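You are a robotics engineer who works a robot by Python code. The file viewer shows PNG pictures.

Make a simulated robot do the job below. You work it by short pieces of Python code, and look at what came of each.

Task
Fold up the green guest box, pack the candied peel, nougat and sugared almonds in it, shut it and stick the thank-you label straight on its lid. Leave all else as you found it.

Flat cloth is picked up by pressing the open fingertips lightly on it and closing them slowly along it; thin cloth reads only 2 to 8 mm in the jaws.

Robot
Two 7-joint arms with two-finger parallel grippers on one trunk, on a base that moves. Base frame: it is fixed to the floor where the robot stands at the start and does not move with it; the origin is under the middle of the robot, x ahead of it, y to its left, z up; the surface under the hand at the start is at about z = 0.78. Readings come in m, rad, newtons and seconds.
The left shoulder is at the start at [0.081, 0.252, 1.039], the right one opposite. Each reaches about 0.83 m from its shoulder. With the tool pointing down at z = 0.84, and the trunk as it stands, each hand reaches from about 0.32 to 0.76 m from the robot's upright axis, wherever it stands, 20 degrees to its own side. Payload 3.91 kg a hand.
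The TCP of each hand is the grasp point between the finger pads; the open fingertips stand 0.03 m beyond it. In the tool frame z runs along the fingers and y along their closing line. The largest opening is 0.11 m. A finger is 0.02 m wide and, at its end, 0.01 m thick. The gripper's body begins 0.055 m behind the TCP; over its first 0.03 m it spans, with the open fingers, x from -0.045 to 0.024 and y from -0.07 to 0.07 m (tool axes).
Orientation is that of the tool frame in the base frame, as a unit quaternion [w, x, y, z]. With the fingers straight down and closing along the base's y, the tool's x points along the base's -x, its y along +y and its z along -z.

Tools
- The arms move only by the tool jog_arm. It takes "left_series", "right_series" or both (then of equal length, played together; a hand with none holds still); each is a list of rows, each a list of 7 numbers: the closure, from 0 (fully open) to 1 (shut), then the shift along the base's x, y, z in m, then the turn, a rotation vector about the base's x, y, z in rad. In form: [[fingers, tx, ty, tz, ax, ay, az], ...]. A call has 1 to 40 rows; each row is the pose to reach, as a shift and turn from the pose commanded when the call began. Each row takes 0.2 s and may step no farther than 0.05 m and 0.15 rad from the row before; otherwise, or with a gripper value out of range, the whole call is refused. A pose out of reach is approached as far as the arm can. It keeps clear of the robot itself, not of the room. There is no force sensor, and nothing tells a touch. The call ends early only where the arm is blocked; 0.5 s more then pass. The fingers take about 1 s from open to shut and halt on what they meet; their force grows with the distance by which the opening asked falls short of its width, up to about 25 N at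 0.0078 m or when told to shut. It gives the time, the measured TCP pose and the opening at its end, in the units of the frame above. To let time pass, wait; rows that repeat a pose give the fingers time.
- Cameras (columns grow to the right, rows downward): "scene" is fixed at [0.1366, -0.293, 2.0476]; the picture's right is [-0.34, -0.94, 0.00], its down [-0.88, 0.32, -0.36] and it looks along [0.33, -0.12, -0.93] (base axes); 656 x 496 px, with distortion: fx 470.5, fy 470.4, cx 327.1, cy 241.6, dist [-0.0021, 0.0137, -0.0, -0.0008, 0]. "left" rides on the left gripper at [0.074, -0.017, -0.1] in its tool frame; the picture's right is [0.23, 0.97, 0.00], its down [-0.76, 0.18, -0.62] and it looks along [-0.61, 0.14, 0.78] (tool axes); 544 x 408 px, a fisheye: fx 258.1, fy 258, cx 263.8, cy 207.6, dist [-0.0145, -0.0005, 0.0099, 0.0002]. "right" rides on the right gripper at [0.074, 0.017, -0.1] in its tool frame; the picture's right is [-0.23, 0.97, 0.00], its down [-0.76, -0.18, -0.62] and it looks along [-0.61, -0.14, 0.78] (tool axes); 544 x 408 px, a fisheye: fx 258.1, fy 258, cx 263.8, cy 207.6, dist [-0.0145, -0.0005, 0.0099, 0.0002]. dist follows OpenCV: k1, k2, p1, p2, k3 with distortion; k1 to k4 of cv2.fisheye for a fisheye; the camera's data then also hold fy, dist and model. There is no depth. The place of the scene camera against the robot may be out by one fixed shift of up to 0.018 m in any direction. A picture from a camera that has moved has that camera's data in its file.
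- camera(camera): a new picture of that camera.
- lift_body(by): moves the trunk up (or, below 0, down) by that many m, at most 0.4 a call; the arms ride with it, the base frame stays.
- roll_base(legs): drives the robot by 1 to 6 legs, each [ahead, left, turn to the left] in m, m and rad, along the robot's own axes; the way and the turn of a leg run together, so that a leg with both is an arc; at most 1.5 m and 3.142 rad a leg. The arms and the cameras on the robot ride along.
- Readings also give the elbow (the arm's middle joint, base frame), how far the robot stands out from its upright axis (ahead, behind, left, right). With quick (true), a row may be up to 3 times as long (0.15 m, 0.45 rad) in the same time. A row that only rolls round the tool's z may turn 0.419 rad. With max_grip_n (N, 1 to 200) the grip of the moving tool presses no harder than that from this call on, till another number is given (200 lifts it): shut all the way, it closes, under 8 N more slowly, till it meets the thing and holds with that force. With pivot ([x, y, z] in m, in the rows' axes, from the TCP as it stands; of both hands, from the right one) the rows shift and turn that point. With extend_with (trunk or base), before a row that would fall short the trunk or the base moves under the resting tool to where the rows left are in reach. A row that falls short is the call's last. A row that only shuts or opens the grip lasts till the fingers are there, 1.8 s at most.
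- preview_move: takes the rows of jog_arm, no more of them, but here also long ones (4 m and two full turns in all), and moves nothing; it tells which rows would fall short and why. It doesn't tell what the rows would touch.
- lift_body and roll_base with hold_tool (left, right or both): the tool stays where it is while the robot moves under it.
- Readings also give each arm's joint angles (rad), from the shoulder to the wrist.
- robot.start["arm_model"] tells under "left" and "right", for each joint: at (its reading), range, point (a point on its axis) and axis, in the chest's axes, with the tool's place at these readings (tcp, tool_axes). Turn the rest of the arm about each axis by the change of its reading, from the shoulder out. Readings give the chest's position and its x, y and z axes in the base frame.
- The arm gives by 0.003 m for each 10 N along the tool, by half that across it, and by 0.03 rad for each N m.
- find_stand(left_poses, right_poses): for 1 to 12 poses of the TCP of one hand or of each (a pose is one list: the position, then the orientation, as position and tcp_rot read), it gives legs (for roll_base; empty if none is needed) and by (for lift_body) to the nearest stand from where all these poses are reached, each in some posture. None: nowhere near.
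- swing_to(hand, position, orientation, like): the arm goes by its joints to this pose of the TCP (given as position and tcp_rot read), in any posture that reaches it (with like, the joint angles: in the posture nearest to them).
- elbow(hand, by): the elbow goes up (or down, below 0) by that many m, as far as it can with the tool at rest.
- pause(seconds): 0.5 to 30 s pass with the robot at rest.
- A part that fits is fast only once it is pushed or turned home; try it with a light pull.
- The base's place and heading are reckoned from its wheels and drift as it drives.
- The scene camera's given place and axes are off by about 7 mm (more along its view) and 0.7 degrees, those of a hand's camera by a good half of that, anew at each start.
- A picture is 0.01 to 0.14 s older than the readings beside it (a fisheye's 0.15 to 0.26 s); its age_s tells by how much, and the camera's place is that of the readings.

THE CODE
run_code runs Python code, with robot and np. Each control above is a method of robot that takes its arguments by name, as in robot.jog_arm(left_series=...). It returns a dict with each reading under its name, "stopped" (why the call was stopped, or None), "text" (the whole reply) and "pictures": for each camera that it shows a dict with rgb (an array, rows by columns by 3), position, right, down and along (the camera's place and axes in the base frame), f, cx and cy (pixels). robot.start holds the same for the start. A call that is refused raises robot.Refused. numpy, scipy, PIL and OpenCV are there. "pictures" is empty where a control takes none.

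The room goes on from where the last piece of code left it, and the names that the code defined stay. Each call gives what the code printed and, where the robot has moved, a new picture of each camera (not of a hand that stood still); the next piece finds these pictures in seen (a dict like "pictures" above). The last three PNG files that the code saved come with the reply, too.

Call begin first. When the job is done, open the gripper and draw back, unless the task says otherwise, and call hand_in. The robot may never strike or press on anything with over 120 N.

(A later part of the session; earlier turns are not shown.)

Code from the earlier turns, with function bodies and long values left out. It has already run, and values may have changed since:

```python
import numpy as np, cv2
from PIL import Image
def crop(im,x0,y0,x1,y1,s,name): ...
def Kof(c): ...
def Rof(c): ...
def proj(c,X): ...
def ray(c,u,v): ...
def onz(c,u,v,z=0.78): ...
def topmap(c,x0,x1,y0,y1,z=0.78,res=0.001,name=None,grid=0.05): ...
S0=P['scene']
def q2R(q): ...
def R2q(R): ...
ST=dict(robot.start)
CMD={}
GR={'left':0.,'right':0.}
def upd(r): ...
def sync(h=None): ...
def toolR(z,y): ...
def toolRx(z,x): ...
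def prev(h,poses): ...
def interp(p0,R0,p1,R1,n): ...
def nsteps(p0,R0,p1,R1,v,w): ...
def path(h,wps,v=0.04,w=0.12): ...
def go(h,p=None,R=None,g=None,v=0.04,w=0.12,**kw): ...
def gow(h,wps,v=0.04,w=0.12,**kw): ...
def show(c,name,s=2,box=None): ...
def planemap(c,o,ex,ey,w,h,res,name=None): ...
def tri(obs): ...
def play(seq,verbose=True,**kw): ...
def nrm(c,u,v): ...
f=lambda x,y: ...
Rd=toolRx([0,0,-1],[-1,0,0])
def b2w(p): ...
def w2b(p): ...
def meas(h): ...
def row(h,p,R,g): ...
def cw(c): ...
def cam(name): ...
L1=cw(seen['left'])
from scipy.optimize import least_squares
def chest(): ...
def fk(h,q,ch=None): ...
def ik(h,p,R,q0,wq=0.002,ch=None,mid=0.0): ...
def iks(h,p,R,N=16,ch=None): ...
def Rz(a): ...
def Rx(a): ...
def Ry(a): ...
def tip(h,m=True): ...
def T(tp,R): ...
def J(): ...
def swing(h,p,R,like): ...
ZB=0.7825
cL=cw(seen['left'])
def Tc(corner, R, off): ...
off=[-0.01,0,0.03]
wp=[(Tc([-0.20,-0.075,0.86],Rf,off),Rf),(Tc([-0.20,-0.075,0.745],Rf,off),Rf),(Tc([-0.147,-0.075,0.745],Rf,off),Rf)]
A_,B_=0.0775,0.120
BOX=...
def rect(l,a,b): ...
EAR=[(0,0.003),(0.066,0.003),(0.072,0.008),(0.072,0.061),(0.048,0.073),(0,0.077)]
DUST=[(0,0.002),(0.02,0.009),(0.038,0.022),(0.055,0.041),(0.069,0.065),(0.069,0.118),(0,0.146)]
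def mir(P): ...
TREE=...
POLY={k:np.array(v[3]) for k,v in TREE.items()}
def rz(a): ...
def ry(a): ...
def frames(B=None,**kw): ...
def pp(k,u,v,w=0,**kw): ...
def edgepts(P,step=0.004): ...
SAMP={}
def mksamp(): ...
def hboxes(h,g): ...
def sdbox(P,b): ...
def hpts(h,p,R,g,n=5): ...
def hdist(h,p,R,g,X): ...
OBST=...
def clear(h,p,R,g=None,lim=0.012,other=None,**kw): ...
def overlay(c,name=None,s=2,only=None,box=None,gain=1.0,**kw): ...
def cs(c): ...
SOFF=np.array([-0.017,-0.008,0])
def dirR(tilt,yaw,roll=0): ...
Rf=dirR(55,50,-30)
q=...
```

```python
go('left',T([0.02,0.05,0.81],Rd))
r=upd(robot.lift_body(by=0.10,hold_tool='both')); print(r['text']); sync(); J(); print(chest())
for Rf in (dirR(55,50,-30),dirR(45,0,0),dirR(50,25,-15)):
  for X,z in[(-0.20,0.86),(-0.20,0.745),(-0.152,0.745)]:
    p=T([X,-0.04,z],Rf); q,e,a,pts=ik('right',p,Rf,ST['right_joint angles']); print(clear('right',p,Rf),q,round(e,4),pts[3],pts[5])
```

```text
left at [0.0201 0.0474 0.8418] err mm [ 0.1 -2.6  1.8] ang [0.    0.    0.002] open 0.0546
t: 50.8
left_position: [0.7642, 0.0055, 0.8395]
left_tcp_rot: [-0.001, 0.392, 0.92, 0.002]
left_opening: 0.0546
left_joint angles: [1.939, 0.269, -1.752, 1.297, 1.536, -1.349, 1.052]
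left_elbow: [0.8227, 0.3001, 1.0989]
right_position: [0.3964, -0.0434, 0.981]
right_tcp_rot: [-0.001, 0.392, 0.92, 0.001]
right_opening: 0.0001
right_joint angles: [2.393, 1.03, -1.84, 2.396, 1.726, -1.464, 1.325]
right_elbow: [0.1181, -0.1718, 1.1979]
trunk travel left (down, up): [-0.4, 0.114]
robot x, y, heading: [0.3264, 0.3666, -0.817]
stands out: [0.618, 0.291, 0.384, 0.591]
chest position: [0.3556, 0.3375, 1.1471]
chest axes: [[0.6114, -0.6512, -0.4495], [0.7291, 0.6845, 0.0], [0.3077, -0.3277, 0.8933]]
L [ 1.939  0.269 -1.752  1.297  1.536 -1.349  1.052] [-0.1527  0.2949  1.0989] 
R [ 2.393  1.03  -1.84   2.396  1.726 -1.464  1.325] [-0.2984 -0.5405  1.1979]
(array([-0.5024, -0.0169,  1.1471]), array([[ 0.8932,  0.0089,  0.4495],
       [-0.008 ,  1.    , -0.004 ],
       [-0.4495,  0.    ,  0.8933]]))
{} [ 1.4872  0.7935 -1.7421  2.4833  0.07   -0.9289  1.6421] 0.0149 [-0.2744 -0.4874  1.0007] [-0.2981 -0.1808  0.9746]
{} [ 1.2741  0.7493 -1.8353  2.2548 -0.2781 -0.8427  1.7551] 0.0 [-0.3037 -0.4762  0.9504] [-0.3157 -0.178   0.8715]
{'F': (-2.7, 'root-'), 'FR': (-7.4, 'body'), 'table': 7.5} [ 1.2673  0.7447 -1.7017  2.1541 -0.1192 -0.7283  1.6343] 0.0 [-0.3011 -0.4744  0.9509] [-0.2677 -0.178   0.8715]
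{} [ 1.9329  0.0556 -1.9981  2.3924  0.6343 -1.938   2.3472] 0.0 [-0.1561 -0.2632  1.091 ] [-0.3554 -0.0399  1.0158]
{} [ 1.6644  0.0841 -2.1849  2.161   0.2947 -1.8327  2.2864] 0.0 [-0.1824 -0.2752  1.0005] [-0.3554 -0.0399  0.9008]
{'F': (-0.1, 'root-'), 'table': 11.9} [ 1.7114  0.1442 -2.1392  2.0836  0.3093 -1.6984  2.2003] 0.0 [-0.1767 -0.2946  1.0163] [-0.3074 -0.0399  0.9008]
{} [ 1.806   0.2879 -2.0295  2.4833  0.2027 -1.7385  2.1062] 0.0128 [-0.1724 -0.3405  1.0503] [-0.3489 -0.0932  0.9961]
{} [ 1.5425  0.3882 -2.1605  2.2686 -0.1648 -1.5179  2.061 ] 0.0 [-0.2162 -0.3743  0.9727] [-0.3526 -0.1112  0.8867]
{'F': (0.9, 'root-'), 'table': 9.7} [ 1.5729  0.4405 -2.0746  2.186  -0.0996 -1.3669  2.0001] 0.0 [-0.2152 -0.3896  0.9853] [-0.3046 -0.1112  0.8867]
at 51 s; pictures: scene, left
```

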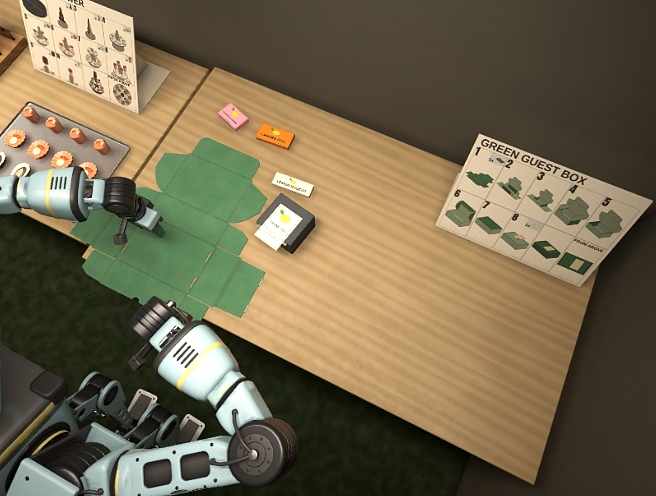

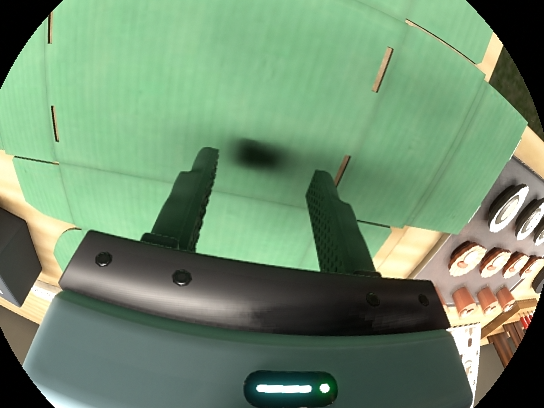

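```python
go('left',T([0.02,0.05,0.7785],Rd),Rd,v=0.015)
Rf=dirR(45,10,-7)
def lowest(tp,R): return None
wp=[(T([-0.17,-0.10,0.84],dirR(25,10,-7)),dirR(25,10,-7)),(T([-0.195,-0.06,0.79],Rf),Rf),(T([-0.19,-0.06,0.74],Rf),Rf),(T([-0.154,-0.06,0.738],Rf),Rf)]
prev('right',wp)
for p,R,g in path('right',wp): print(clear('right',p,R),end=' ')
```

```text
left at [0.02   0.0493 0.8121] err mm [-0.  -0.7  3.6] ang [0.    0.    0.002] open 0.0541
every row is in reach
{} {} {} {} {} {} {} {} {} {} {'F': (5.8, 'root-')}
at 52 s; pictures: scene, left
```

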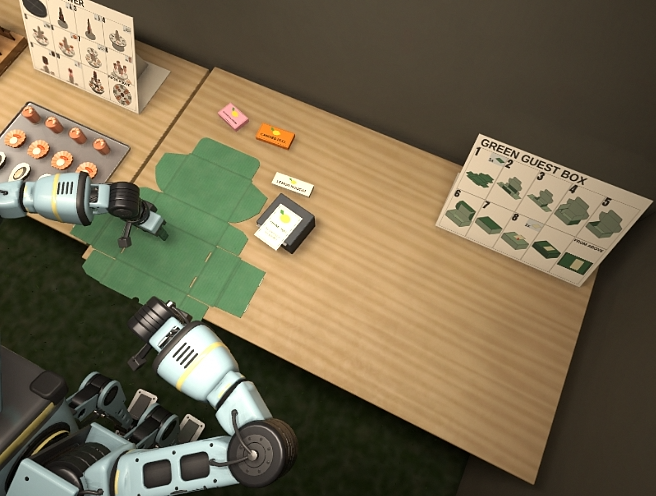

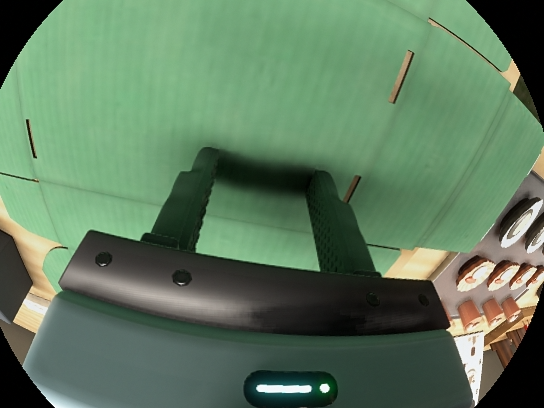

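```python
gow('right',wp,v=0.03)
off=[-0.011,0,0.03]
HX,HZ=-0.0925,0.7813
def fpath(th):
    t=np.radians(th)
    if th<=45:
        s=0.034-0.012*th/45; c=np.array([HX-0.079*np.cos(t)+s*0.707,-0.06,HZ+0.079*np.sin(t)-s*0.707])
    else: c=np.array([HX-0.057*np.cos(t),-0.06,HZ+0.057*np.sin(t)])
    return (Tc(c,Rf,off),Rf)
for th in range(0,131,10): print(th,clear('right',*fpath(th),F=th))
gow('right',[fpath(th) for th in range(0,51,5)]); J()
```

```text
right at [-0.1744 -0.0631  0.7595] err mm [0.5 0.6 0.3] ang [-0.001 -0.    -0.005] open 0.0001
0 {'F': (-1.4, 'root-')}
10 {'F': (-1.4, 'root-')}
20 {'F': (-1.3, 'root-')}
30 {'F': (-0.3, 'tip-')}
40 {'F': (-0.3, 'tip-')}
50 {'F': (-0.2, 'tip-')}
60 {'F': (-0.3, 'tip-')}
70 {'F': (-0.5, 'tip-')}
80 {'F': (-0.7, 'tip-')}
90 {'F': (-0.8, 'tip-')}
100 {'F': (-0.9, 'tip-')}
110 {'F': (-1.0, 'tip-')}
120 {'F': (-1.1, 'tip-')}
130 {'F': (-1.4, 'tip-'), 'left': (30.4, 'cam')}
right at [-0.1607 -0.0641  0.8377] err mm [-2.9 -0.4 -0.8] ang [ 0.     0.002 -0.005] open 0.0001
L [ 1.899  0.258 -1.756  1.264  1.504 -1.319  1.038] [-0.155   0.2915  1.0838] 
R [ 1.915  0.304 -2.096  2.316  0.367 -1.597  2.178] [-0.1657 -0.3454  1.0796]
at 58 s; pictures: scene, right, left
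```

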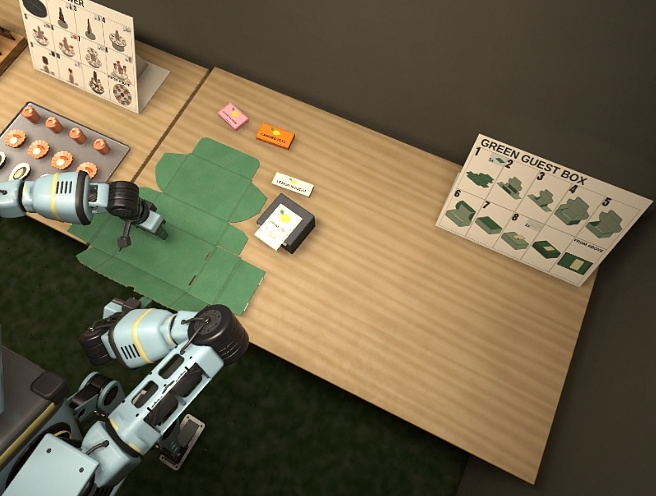

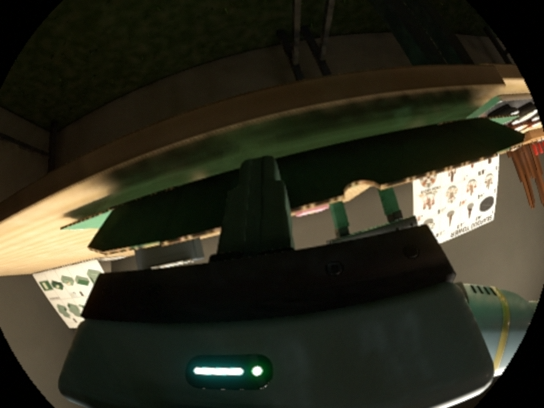

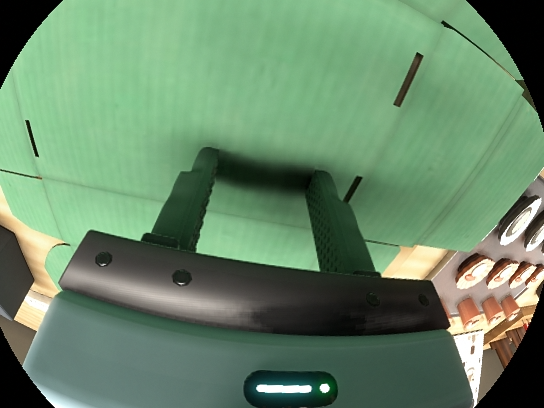

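```python
print(tip('left'),tip('right'))
overlay(cw(seen['left']),'a.png',2,F=50); overlay(cw(seen['right']),'b.png',2,F=50,gain=2,only=['F','FL','FR','base']); overlay(cs(seen['scene']),'c.png',4,box=(60,120,290,340),F=50);
```

```text
[0.0218 0.0478 0.7885] [-0.1399 -0.0605  0.8164]
at 58 s; pictures: a.png, b.png, c.png
```

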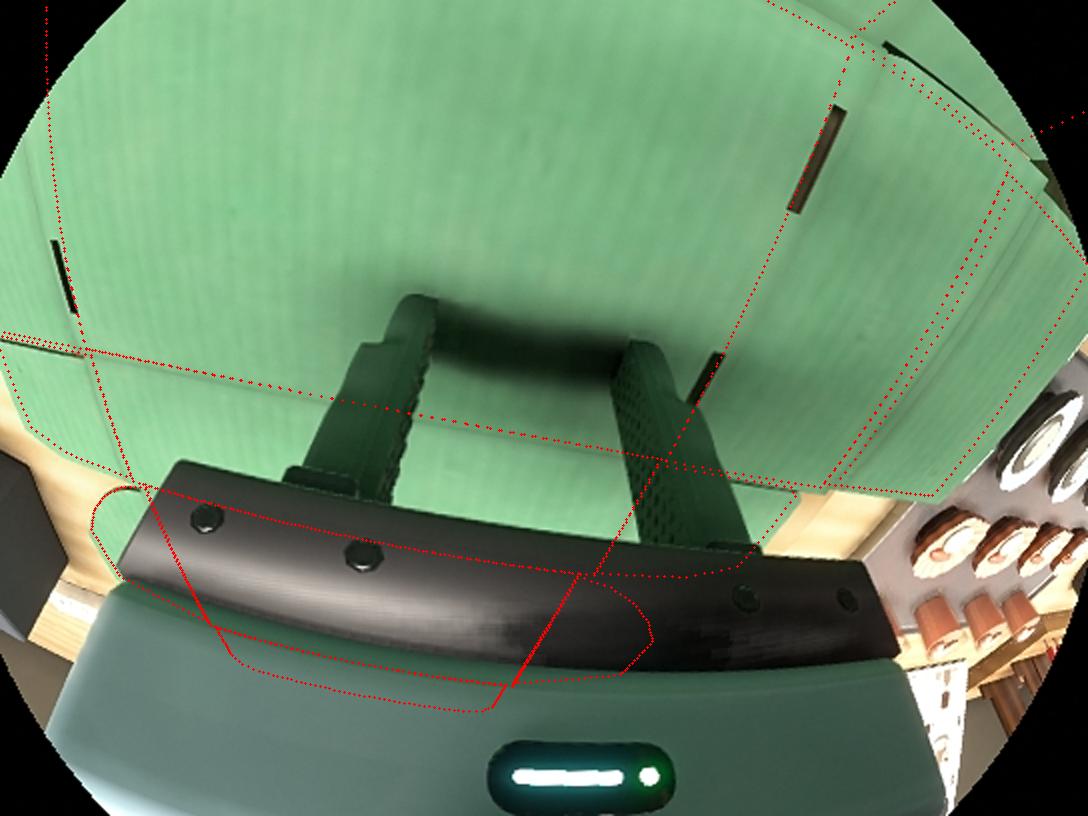

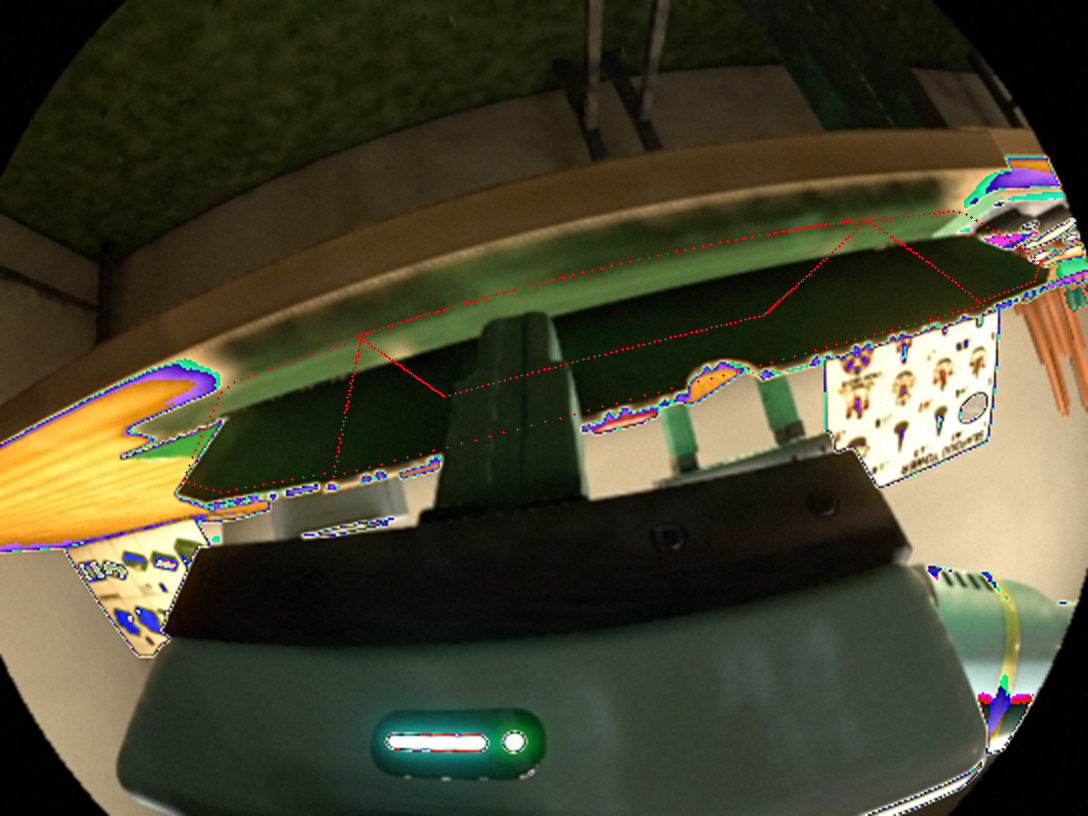

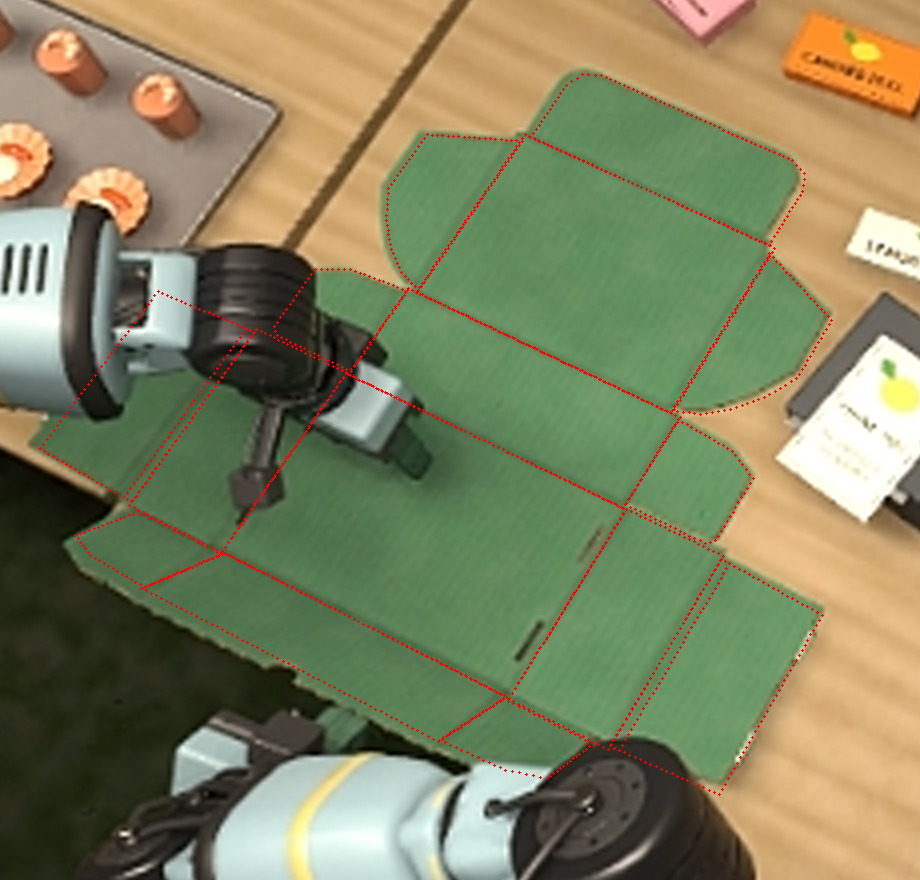

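```python
gow('right',[fpath(th) for th in range(45,-1,-5)]+[wp[-1]]); print(tip('left'))
def overlay(c,name=None,s=2,only=None,box=None,gain=1.0,**kw):
    im=cv2.resize(np.clip(c['rgb'].astype(float)*gain,0,255).astype(np.uint8),None,fx=s,fy=s,interpolation=cv2.INTER_CUBIC)
    for k,(o,Rk) in frames(**kw).items():
        if only is not None and k not in only: continue
        e=edgepts(POLY[k],0.004); uv=(proj(c,np.c_[e,np.zeros(len(e))]@Rk.T+o)+0.5)*s-0.5
        for u,v in uv:
            if 0<=u<im.shape[1] and 0<=v<im.shape[0]: cv2.circle(im,(int(round(u)),int(round(v))),1,(255,0,0),-1)
    if box: im=im[box[1]*s:box[3]*s,box[0]*s:box[2]*s]
    if name: Image.fromarray(im).save(name)
    return im
overlay(cam('right'),'b.png',2,F=0,gain=1.5,only=['F','FL','FR','base']);
```

```text
right at [-0.1754 -0.0628  0.7591] err mm [-0.5  0.9 -0.1] ang [-0.001 -0.001 -0.008] open 0.0001
[0.0223 0.0485 0.7825]
at 60 s; pictures: scene, right, left, b.png
```

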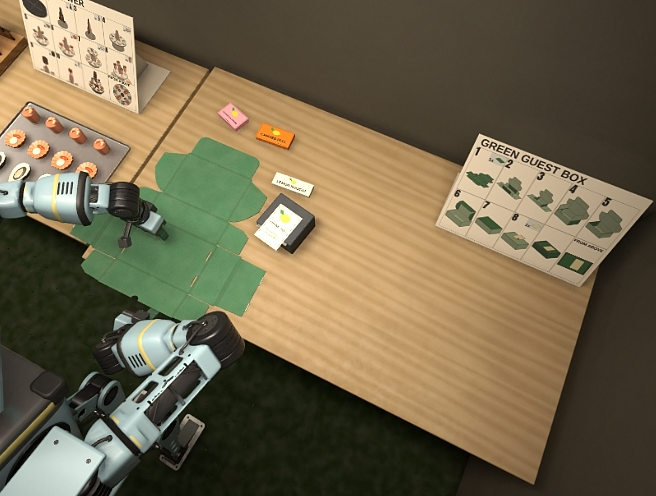

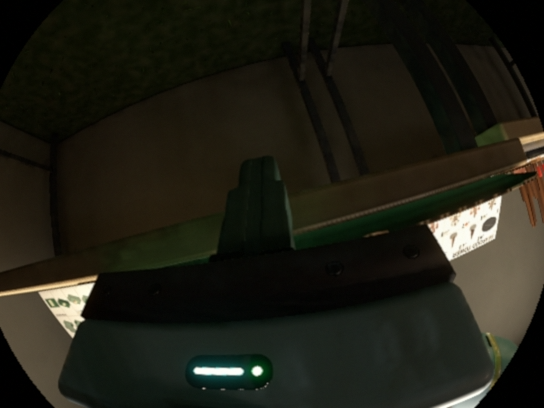

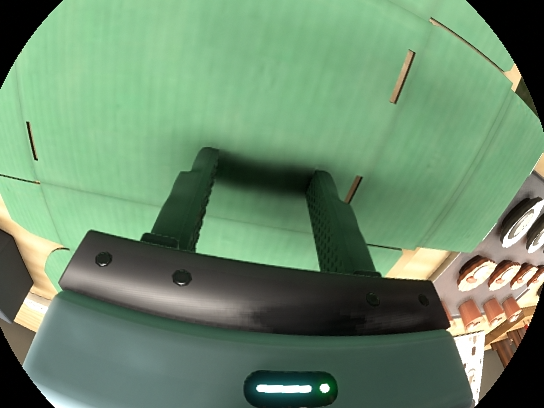

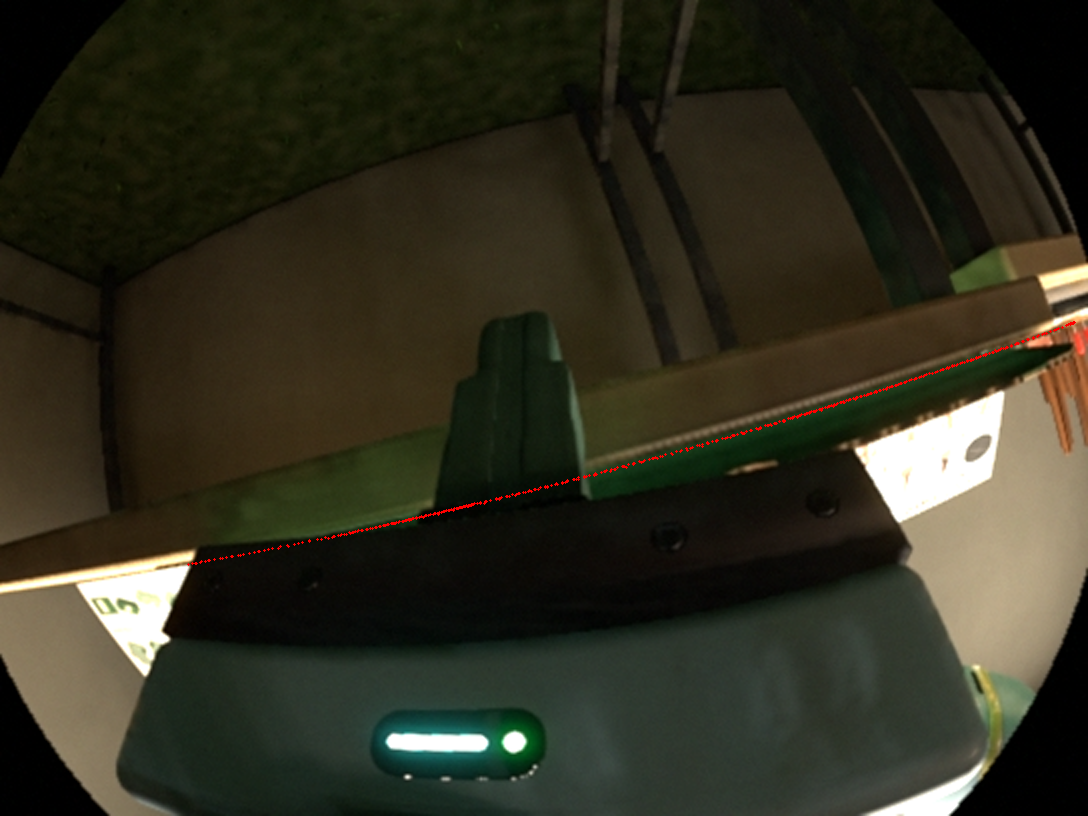

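```python
Rl=Ry(15)*Rd
def press_pose(x,y,R,g,z=ZB,depth=0.004):
    # TCP such that the lowest fingertip corner is 'depth' below z, fingertip centre above (x,y)
    w=0.055*(1-g)+0.01
    low=min(R.apply([a,b,0])[2] for a in(-.009,.009) for b in(-w+.001,w-.001))
    return T([x,y,z-low-depth],R)
p=press_pose(-0.05,0.06,Rl,0.5,depth=0.005)
for th in (50,90,110,120): print(th,clear('left',p,Rl,F=th,other=(*fpath(th),1.0)))
gow('left',[(CMD['left'][0]+[0,0,0.02],None),(p+[0,0,0.02],Rl)]); go('left',p,v=0.01); print(tip('left'))
gow('right',[fpath(th) for th in range(0,61,5)]); print(tip('left'))
gow('right',[fpath(th) for th in range(65,91,5)]); print(tip('left'))
overlay(cam('left'),'a.png',2,F=90); overlay(cam('right'),'b.png',2,F=90,gain=1.5,only=['F','FL','FR','base']);
```

```text
50 {'base': (-4.3, 'tip+'), 'table': -2.8}
90 {'base': (-4.3, 'tip+'), 'table': -2.8}
110 {'base': (-4.3, 'tip+'), 'table': -2.8}
120 {'base': (-4.3, 'tip+'), 'F': (7.8, 'root+'), 'FL': (11.6, 'root+'), 'table': -2.8}
left at [-0.0431  0.0585  0.831 ] err mm [-0.9 -1.5  2.2] ang [-0.005 -0.005  0.   ] open 0.0545
left at [-0.0429  0.0593  0.8131] err mm [-0.7 -0.7  4.3] ang [-0.002 -0.005  0.002] open 0.0545
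[-0.0505  0.0592  0.7841]
right at [-0.1515 -0.0627  0.8425] err mm [-1.8  1.  -1.7] ang [-0.003  0.008 -0.009] open 0.0001
[-0.0483  0.0584  0.7852]
right at [-0.1223 -0.0641  0.8517] err mm [-1.  -0.4 -0.1] ang [-0.003  0.006 -0.007] open 0.0001
[-0.0482  0.0587  0.7858]
at 67 s; pictures: scene, right, left, a.png, b.png
```

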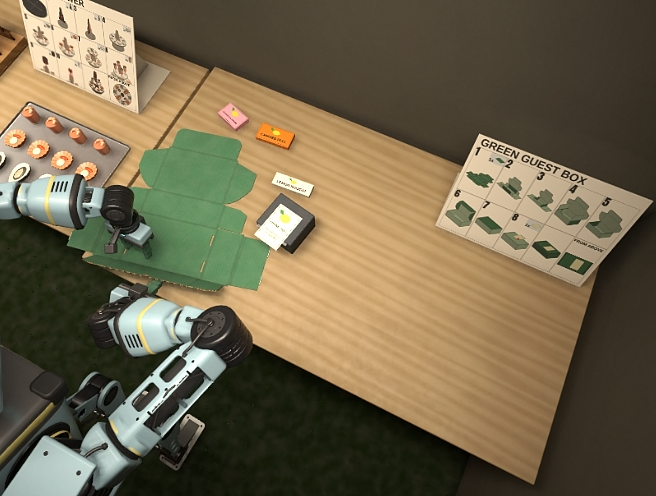

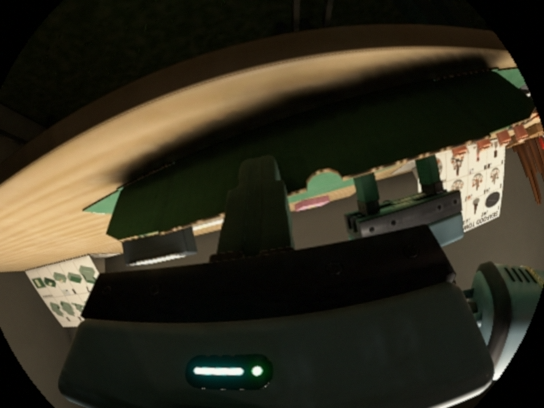

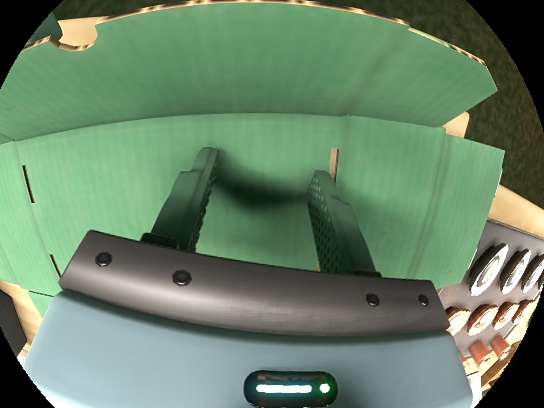

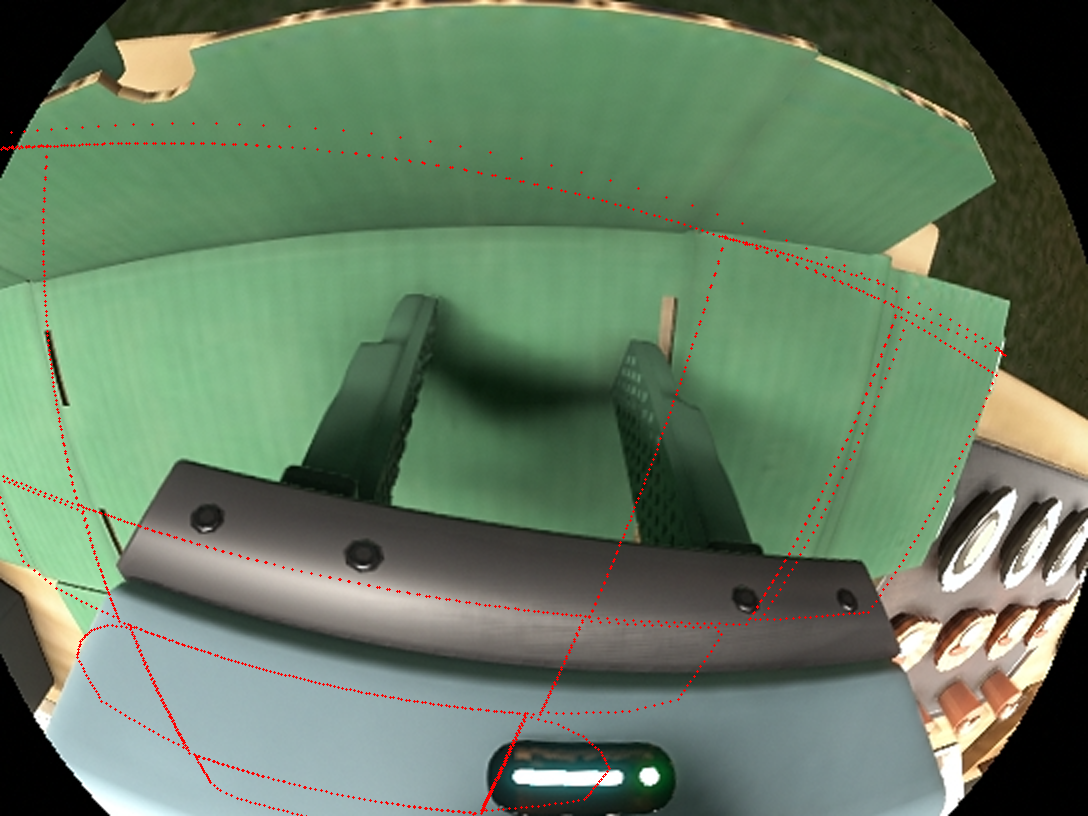

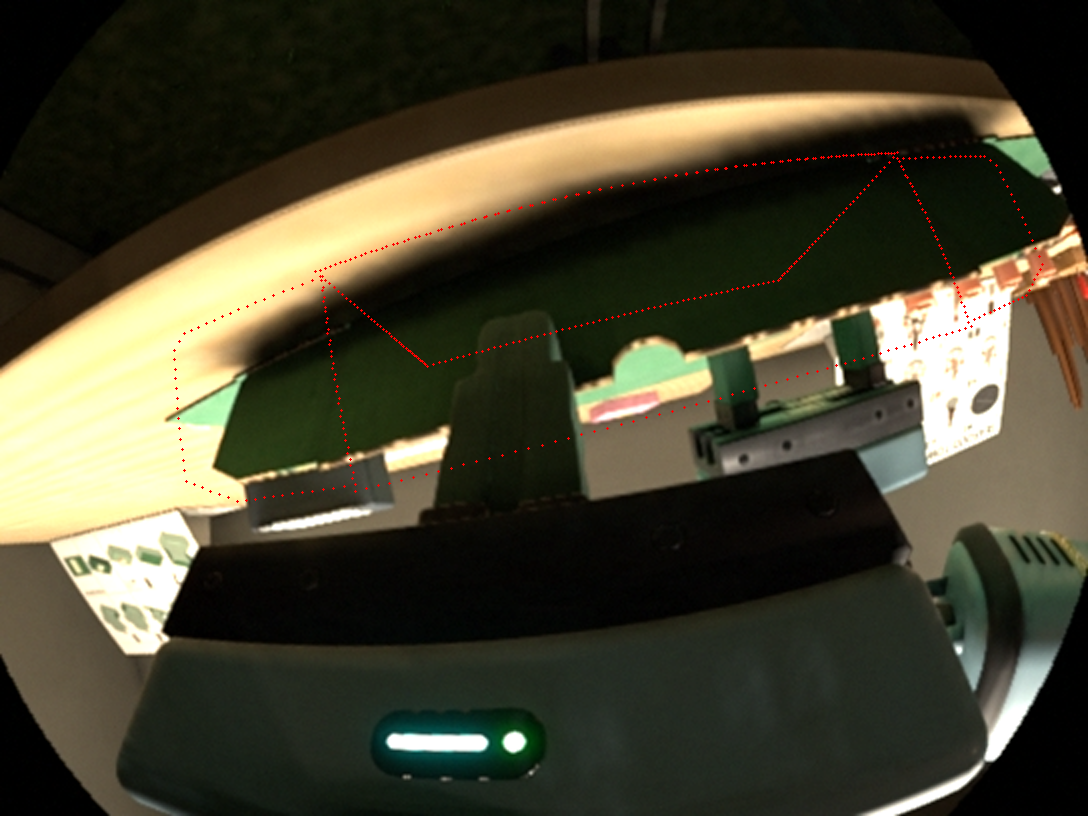

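```python
gow('right',[fpath(70),(fpath(60)[0]+[-0.03,0,0],Rf),(T([-0.19,-0.12,0.90],dirR(20,10,-7)),dirR(20,10,-7)),([-0.16,-0.22,0.98],Rd)])
gow('left',[(CMD['left'][0]+[0.005,0,0.02],None,0.5),([-0.08,0.02,1.0],Rd,0.0)]); J()
cL=cam('left'); cR=cam('right'); cS=cs(robot.camera(camera='scene')['pictures']['scene'])
topmap(cL,-0.2,0.2,-0.32,0.32,z=ZB,res=0.0005,name='a.png',grid=0.02); show(cL,'b.png',2); show(cR,'c.png',2)
```

```text
right at [-0.1603 -0.2193  0.9797] err mm [-0.3  0.7 -0.3] ang [ 0.006  0.007 -0.002] open 0.0001
left at [-0.0806  0.02    1.0021] err mm [-0.6  0.   2.1] ang [-0.001 -0.003  0.002] open 0.1095
L [ 2.206  0.347 -1.604  1.738  1.728 -1.567  1.4  ] [-0.1624  0.3184  1.1874] 
R [ 2.279  0.894 -1.726  2.25   1.712 -1.501  1.333] [-0.259  -0.5111  1.1888]
at 71 s; pictures: scene, right, left, a.png, b.png, c.png
```

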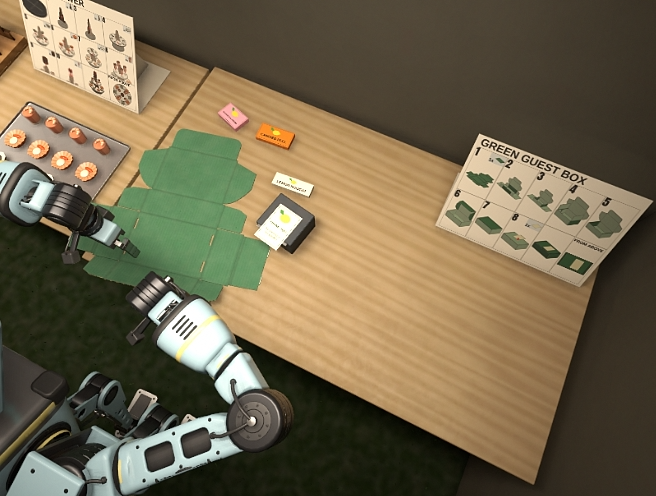

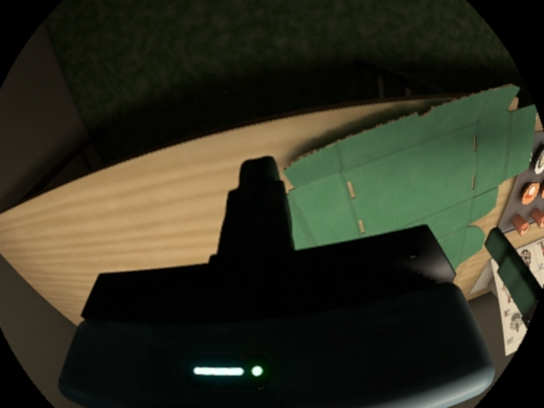

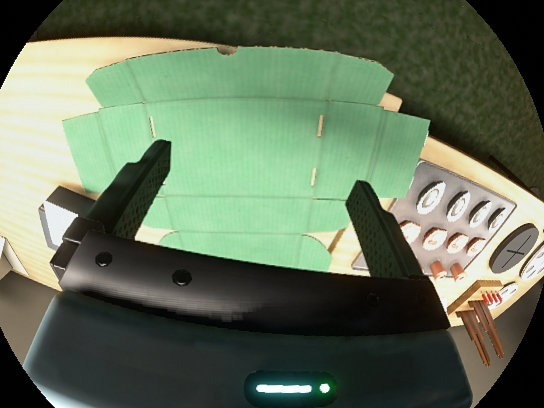

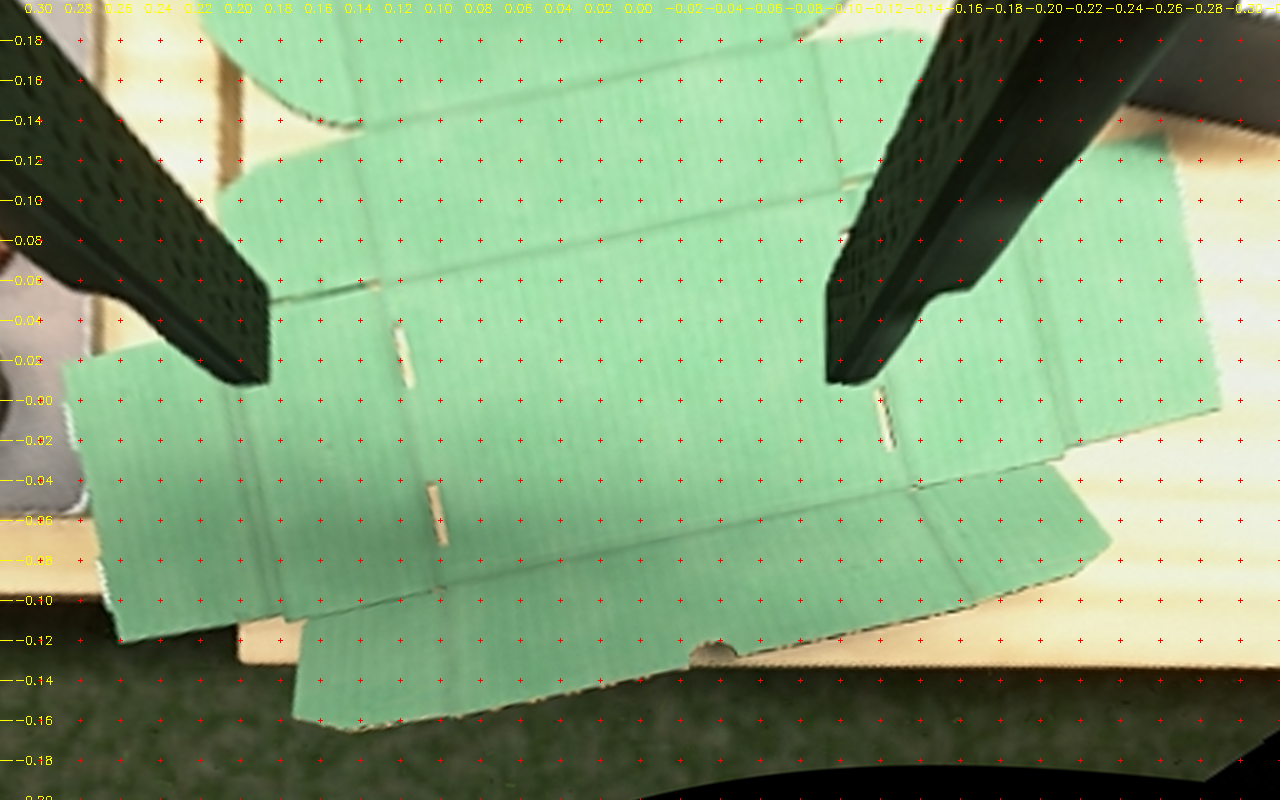

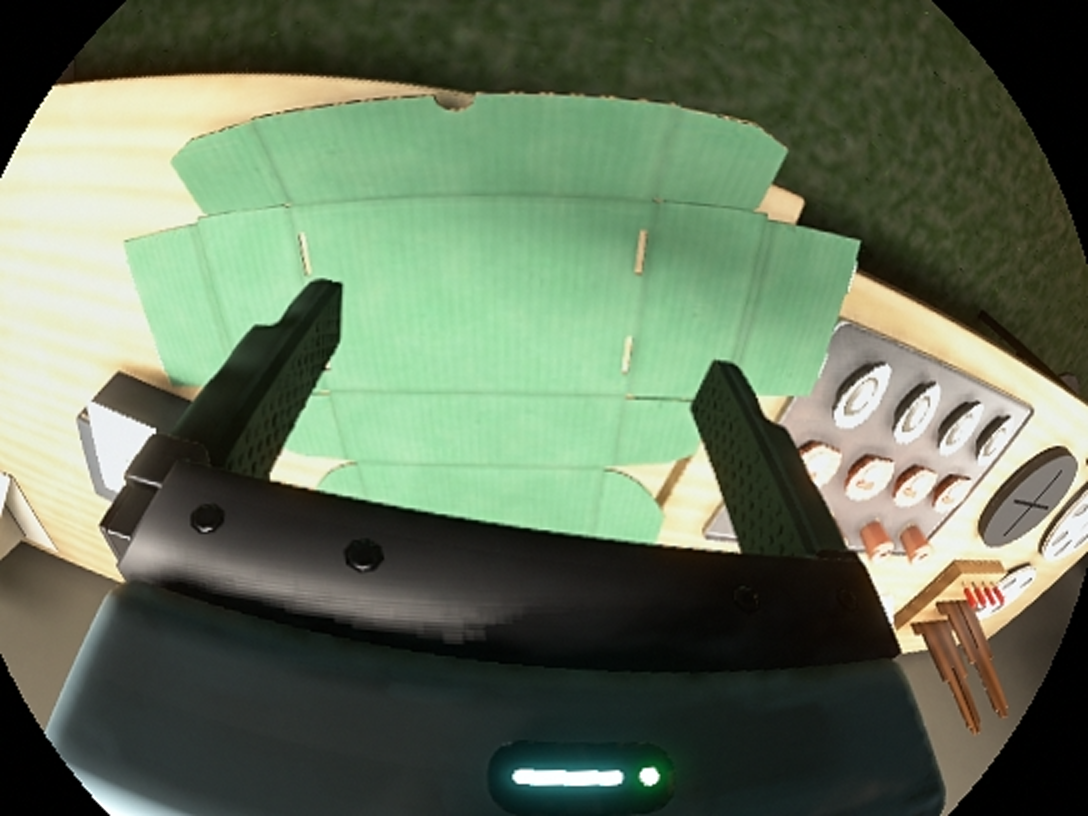

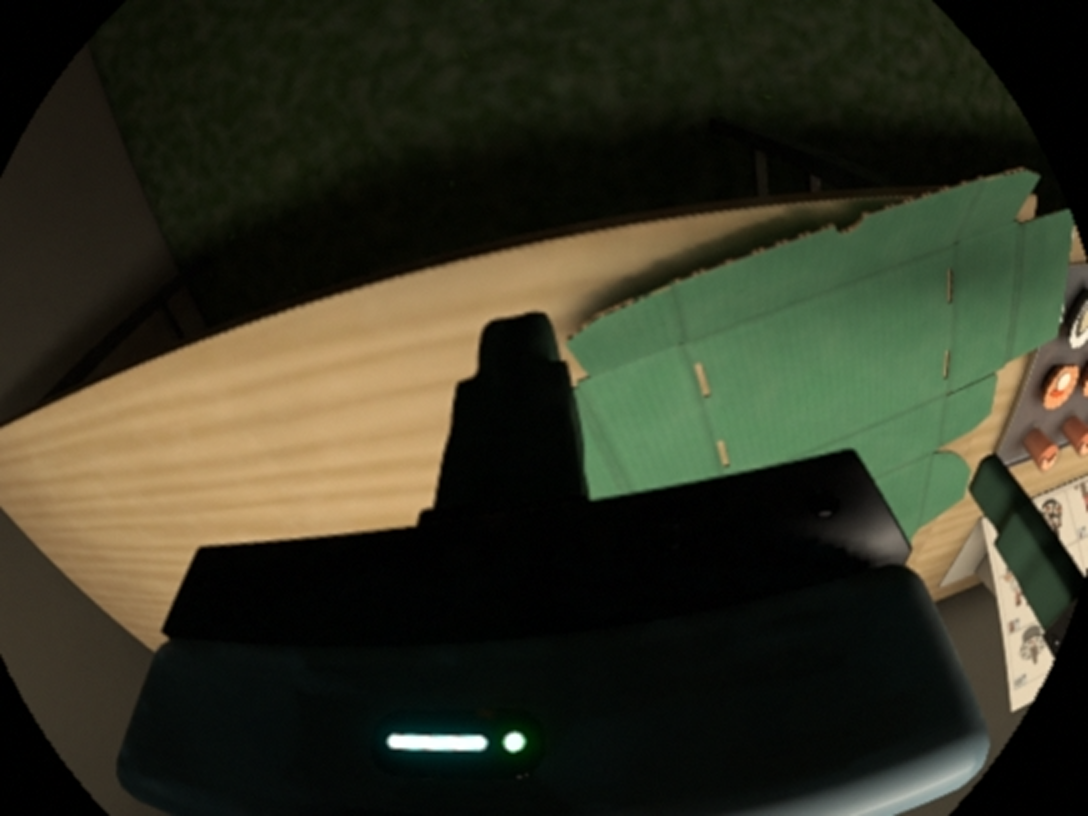

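```python
def fit(obs,keys,s=2,commit=True):
    sc={'x':1e-3,'y':1e-3,'z':1e-3}
    def f(v):
        kw={k:BOX[k]+a*sc.get(k,1) for k,a in zip(keys,v)}; Fr=frames(**kw); r=[]
        for c,k,uv,px in obs:
            o,Rk=Fr[k]; r+=list(proj(c,o+Rk@np.array(list(uv)+[0]*(3-len(uv))))-((np.array(px)+0.5)/s-0.5))
        return np.r_[r,0.002*v]
    so=least_squares(f,np.zeros(len(keys)))
    kw={k:float(BOX[k]+a*sc.get(k,1)) for k,a in zip(keys,so.x)}
    print({k:round(v,4) for k,v in kw.items()},'res px',np.round(so.fun[:2*len(obs)],1))
    if commit: BOX.update(kw)
    return kw
fit([(cL,'FR',(0.072,-0.061),(172,160)),(cL,'FL',(0.072,0.061),(787,150)),(cL,'F',(0.079,0),(455,94)),
 (cL,'base',(-A_,-0.119),(287,205)),(cL,'base',(-A_,0.119),(658,201)),(cL,'base',(A_,-0.119),(328,393)),(cL,'base',(A_,0.119),(627,397)),
 (cL,'IR',(0.077,-0.071),(125,241)),(cL,'IL',(0.077,0.071),(859,241))],['x','y','yaw','F'])
overlay(cL,'a.png',2); overlay(cR,'b.png',2,gain=1.5); overlay(cS,'c.png',4,box=(60,100,320,340));
```

```text
{'x': 0.0079, 'y': -0.001, 'yaw': 11.9428, 'F': 31.5175} res px [-1.1 -0.2  0.4 -0.4  0.2 -0.1  2.6  0.4 -1.9  0.4  0.5 -0.5 -0.2 -0.2 -1.6  0.4  0.9  0.4]
at 71 s; pictures: a.png, b.png, c.png
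```

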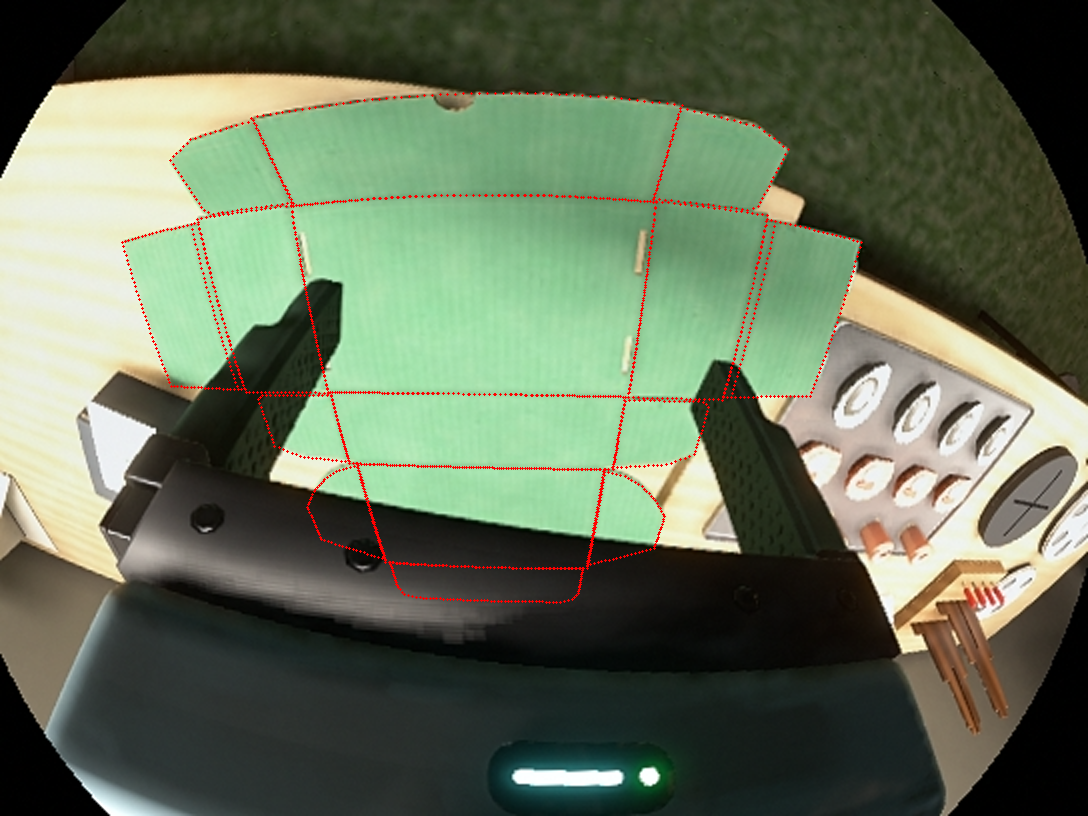

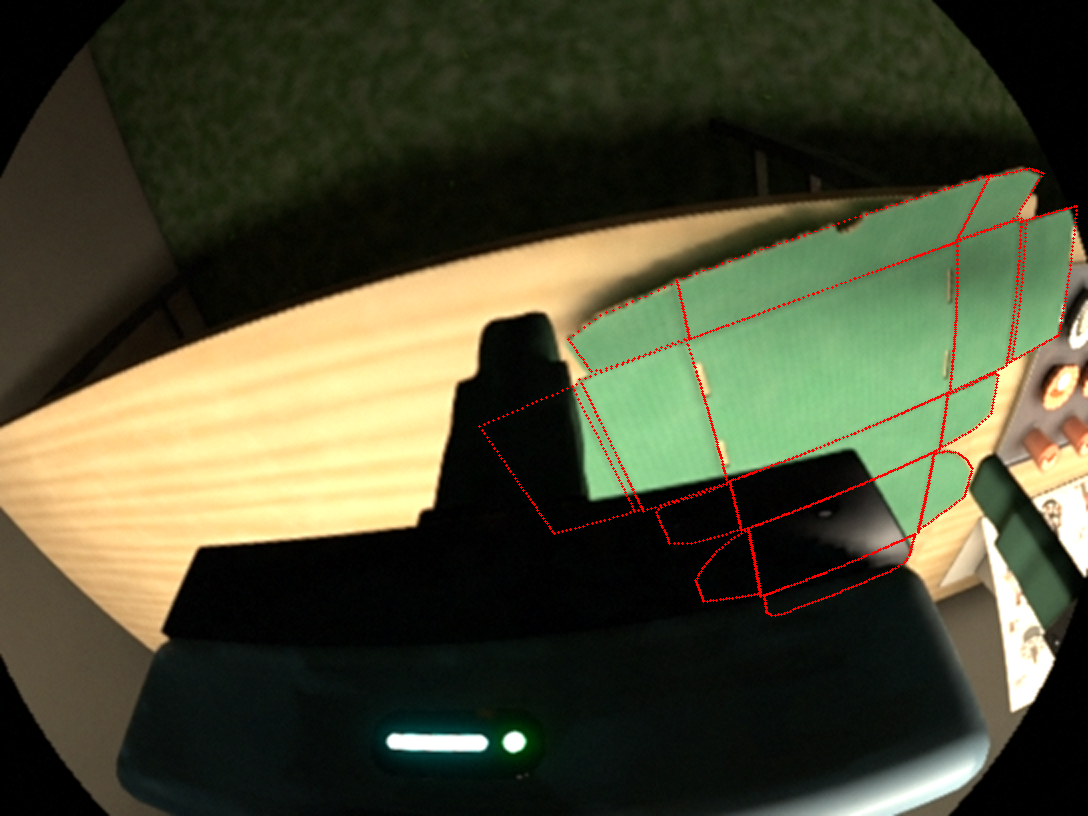

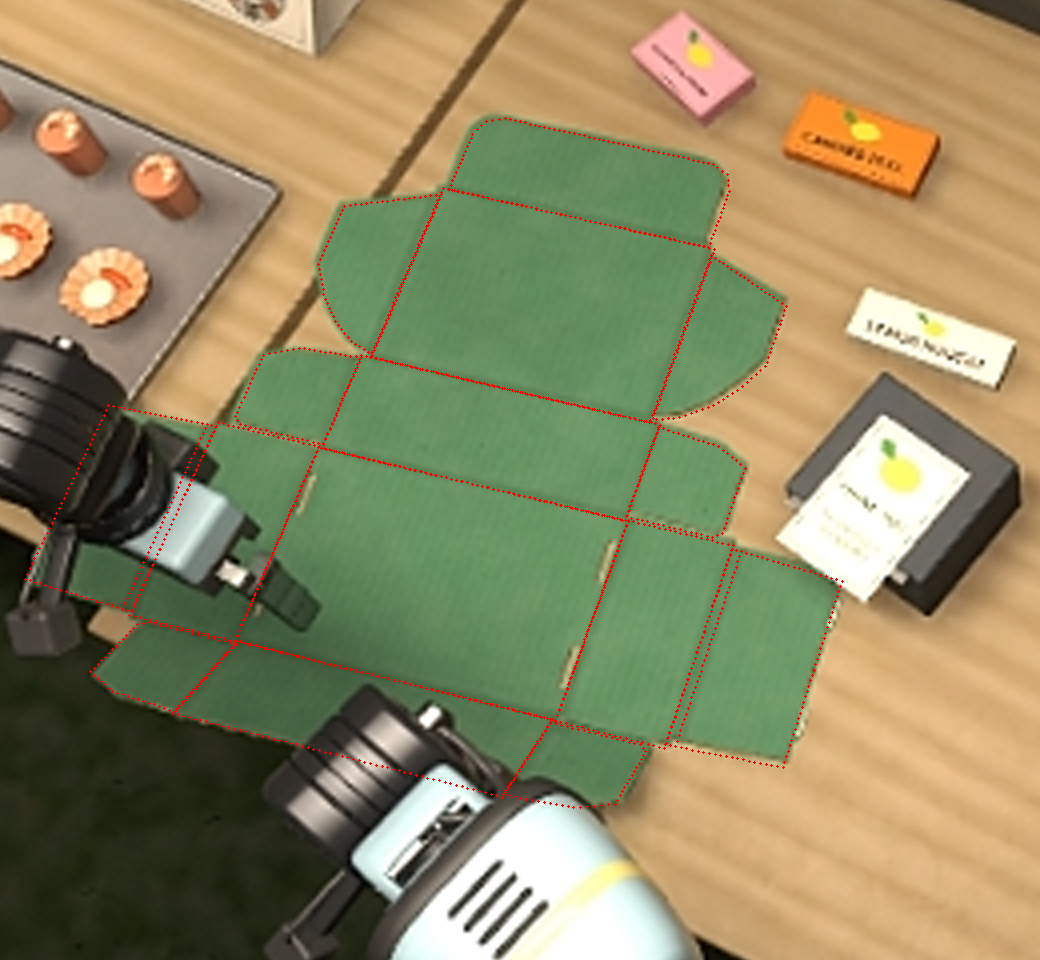

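```python
def pinch(k,u,v,zdir=(-1,0),s=1,back=0.0,w=0.0,**kw):
    """fingertip centre at panel point (u,v); tool z along zdir in the panel's plane; tool y = s*normal"""
    o,Rk=frames(**kw)[k]; z=Rk@np.array([zdir[0],zdir[1],0.]); z/=np.linalg.norm(z)
    R=toolR(z,s*Rk[:,2]); tp=o+Rk@np.array([u,v,w])-back*z
    return T(tp,R),R
def dense(h,wps):
    return [(p,R) for p,R,g in path(h,wps,0.1,0.3)]
def chk(h,wps):
    q=np.array(ST[h+'_joint angles'])
    for p,R in wps:
        q,e,a,pts=ik(h,p,R,q); print(np.round(q,2),round(e,3),round(a,2),'elb',np.round(pts[3],2),'wr',np.round(pts[5],2))
pre=pinch('F',0.022,0.04,s=-1,back=0.07); grasp=pinch('F',0.022,0.04,s=-1)
print(pre[1].as_matrix())
print(clear('right',*pre,g=0.75),clear('right',*grasp,g=0.75))
arc=[pinch('F',0.022,0.04,s=-1,F=th,yaw=0,x=-0.03) for th in (60,90,120,135)]
chk('right',[pre,grasp]+arc)
prev('right',[pre,grasp]+arc)
```

```text
[[ 0.2069 -0.5114  0.834 ]
 [-0.9784 -0.1082  0.1764]
 [-0.     -0.8525 -0.5228]]
{} {'table': -7.4}
[ 2.18  0.   -2.5   2.37  0.23 -1.67  0.99] 0.0 0.0 elb [-0.15 -0.25  1.16] wr [-0.32 -0.11  0.94]
[ 2.15  0.02 -2.54  2.13  0.19 -1.46  0.95] 0.0 0.0 elb [-0.15 -0.26  1.15] wr [-0.26 -0.1   0.91]
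[ 2.22  0.08 -2.22  2.09  0.89 -1.21  0.68] 0.0 0.0 elb [-0.15 -0.27  1.18] wr [-0.23 -0.04  0.99]
[ 2.08  0.24 -1.95  1.76  1.53 -1.2  -0.07] 0.0 0.0 elb [-0.16 -0.32  1.14] wr [-0.11 -0.04  1.02]
[ 1.87  0.13 -1.78  1.17  1.96 -1.57 -0.57] 0.0 0.0 elb [-0.16 -0.28  1.08] wr [ 0.01 -0.04  0.99]
[ 1.78 -0.05 -1.75  0.69  2.06 -1.85 -0.81] 0.0 0.0 elb [-0.17 -0.22  1.05] wr [ 0.06 -0.04  0.95]
right hand would fall short: row 4, 5, 6 (row 4: the arm would meet the other arm; short by 0.006 m and 0.122 rad; another posture of the arm reaches the last pose; with extend_with the robot looks for a place from which the rows are in reach)
at 71 s; pictures: scene
```

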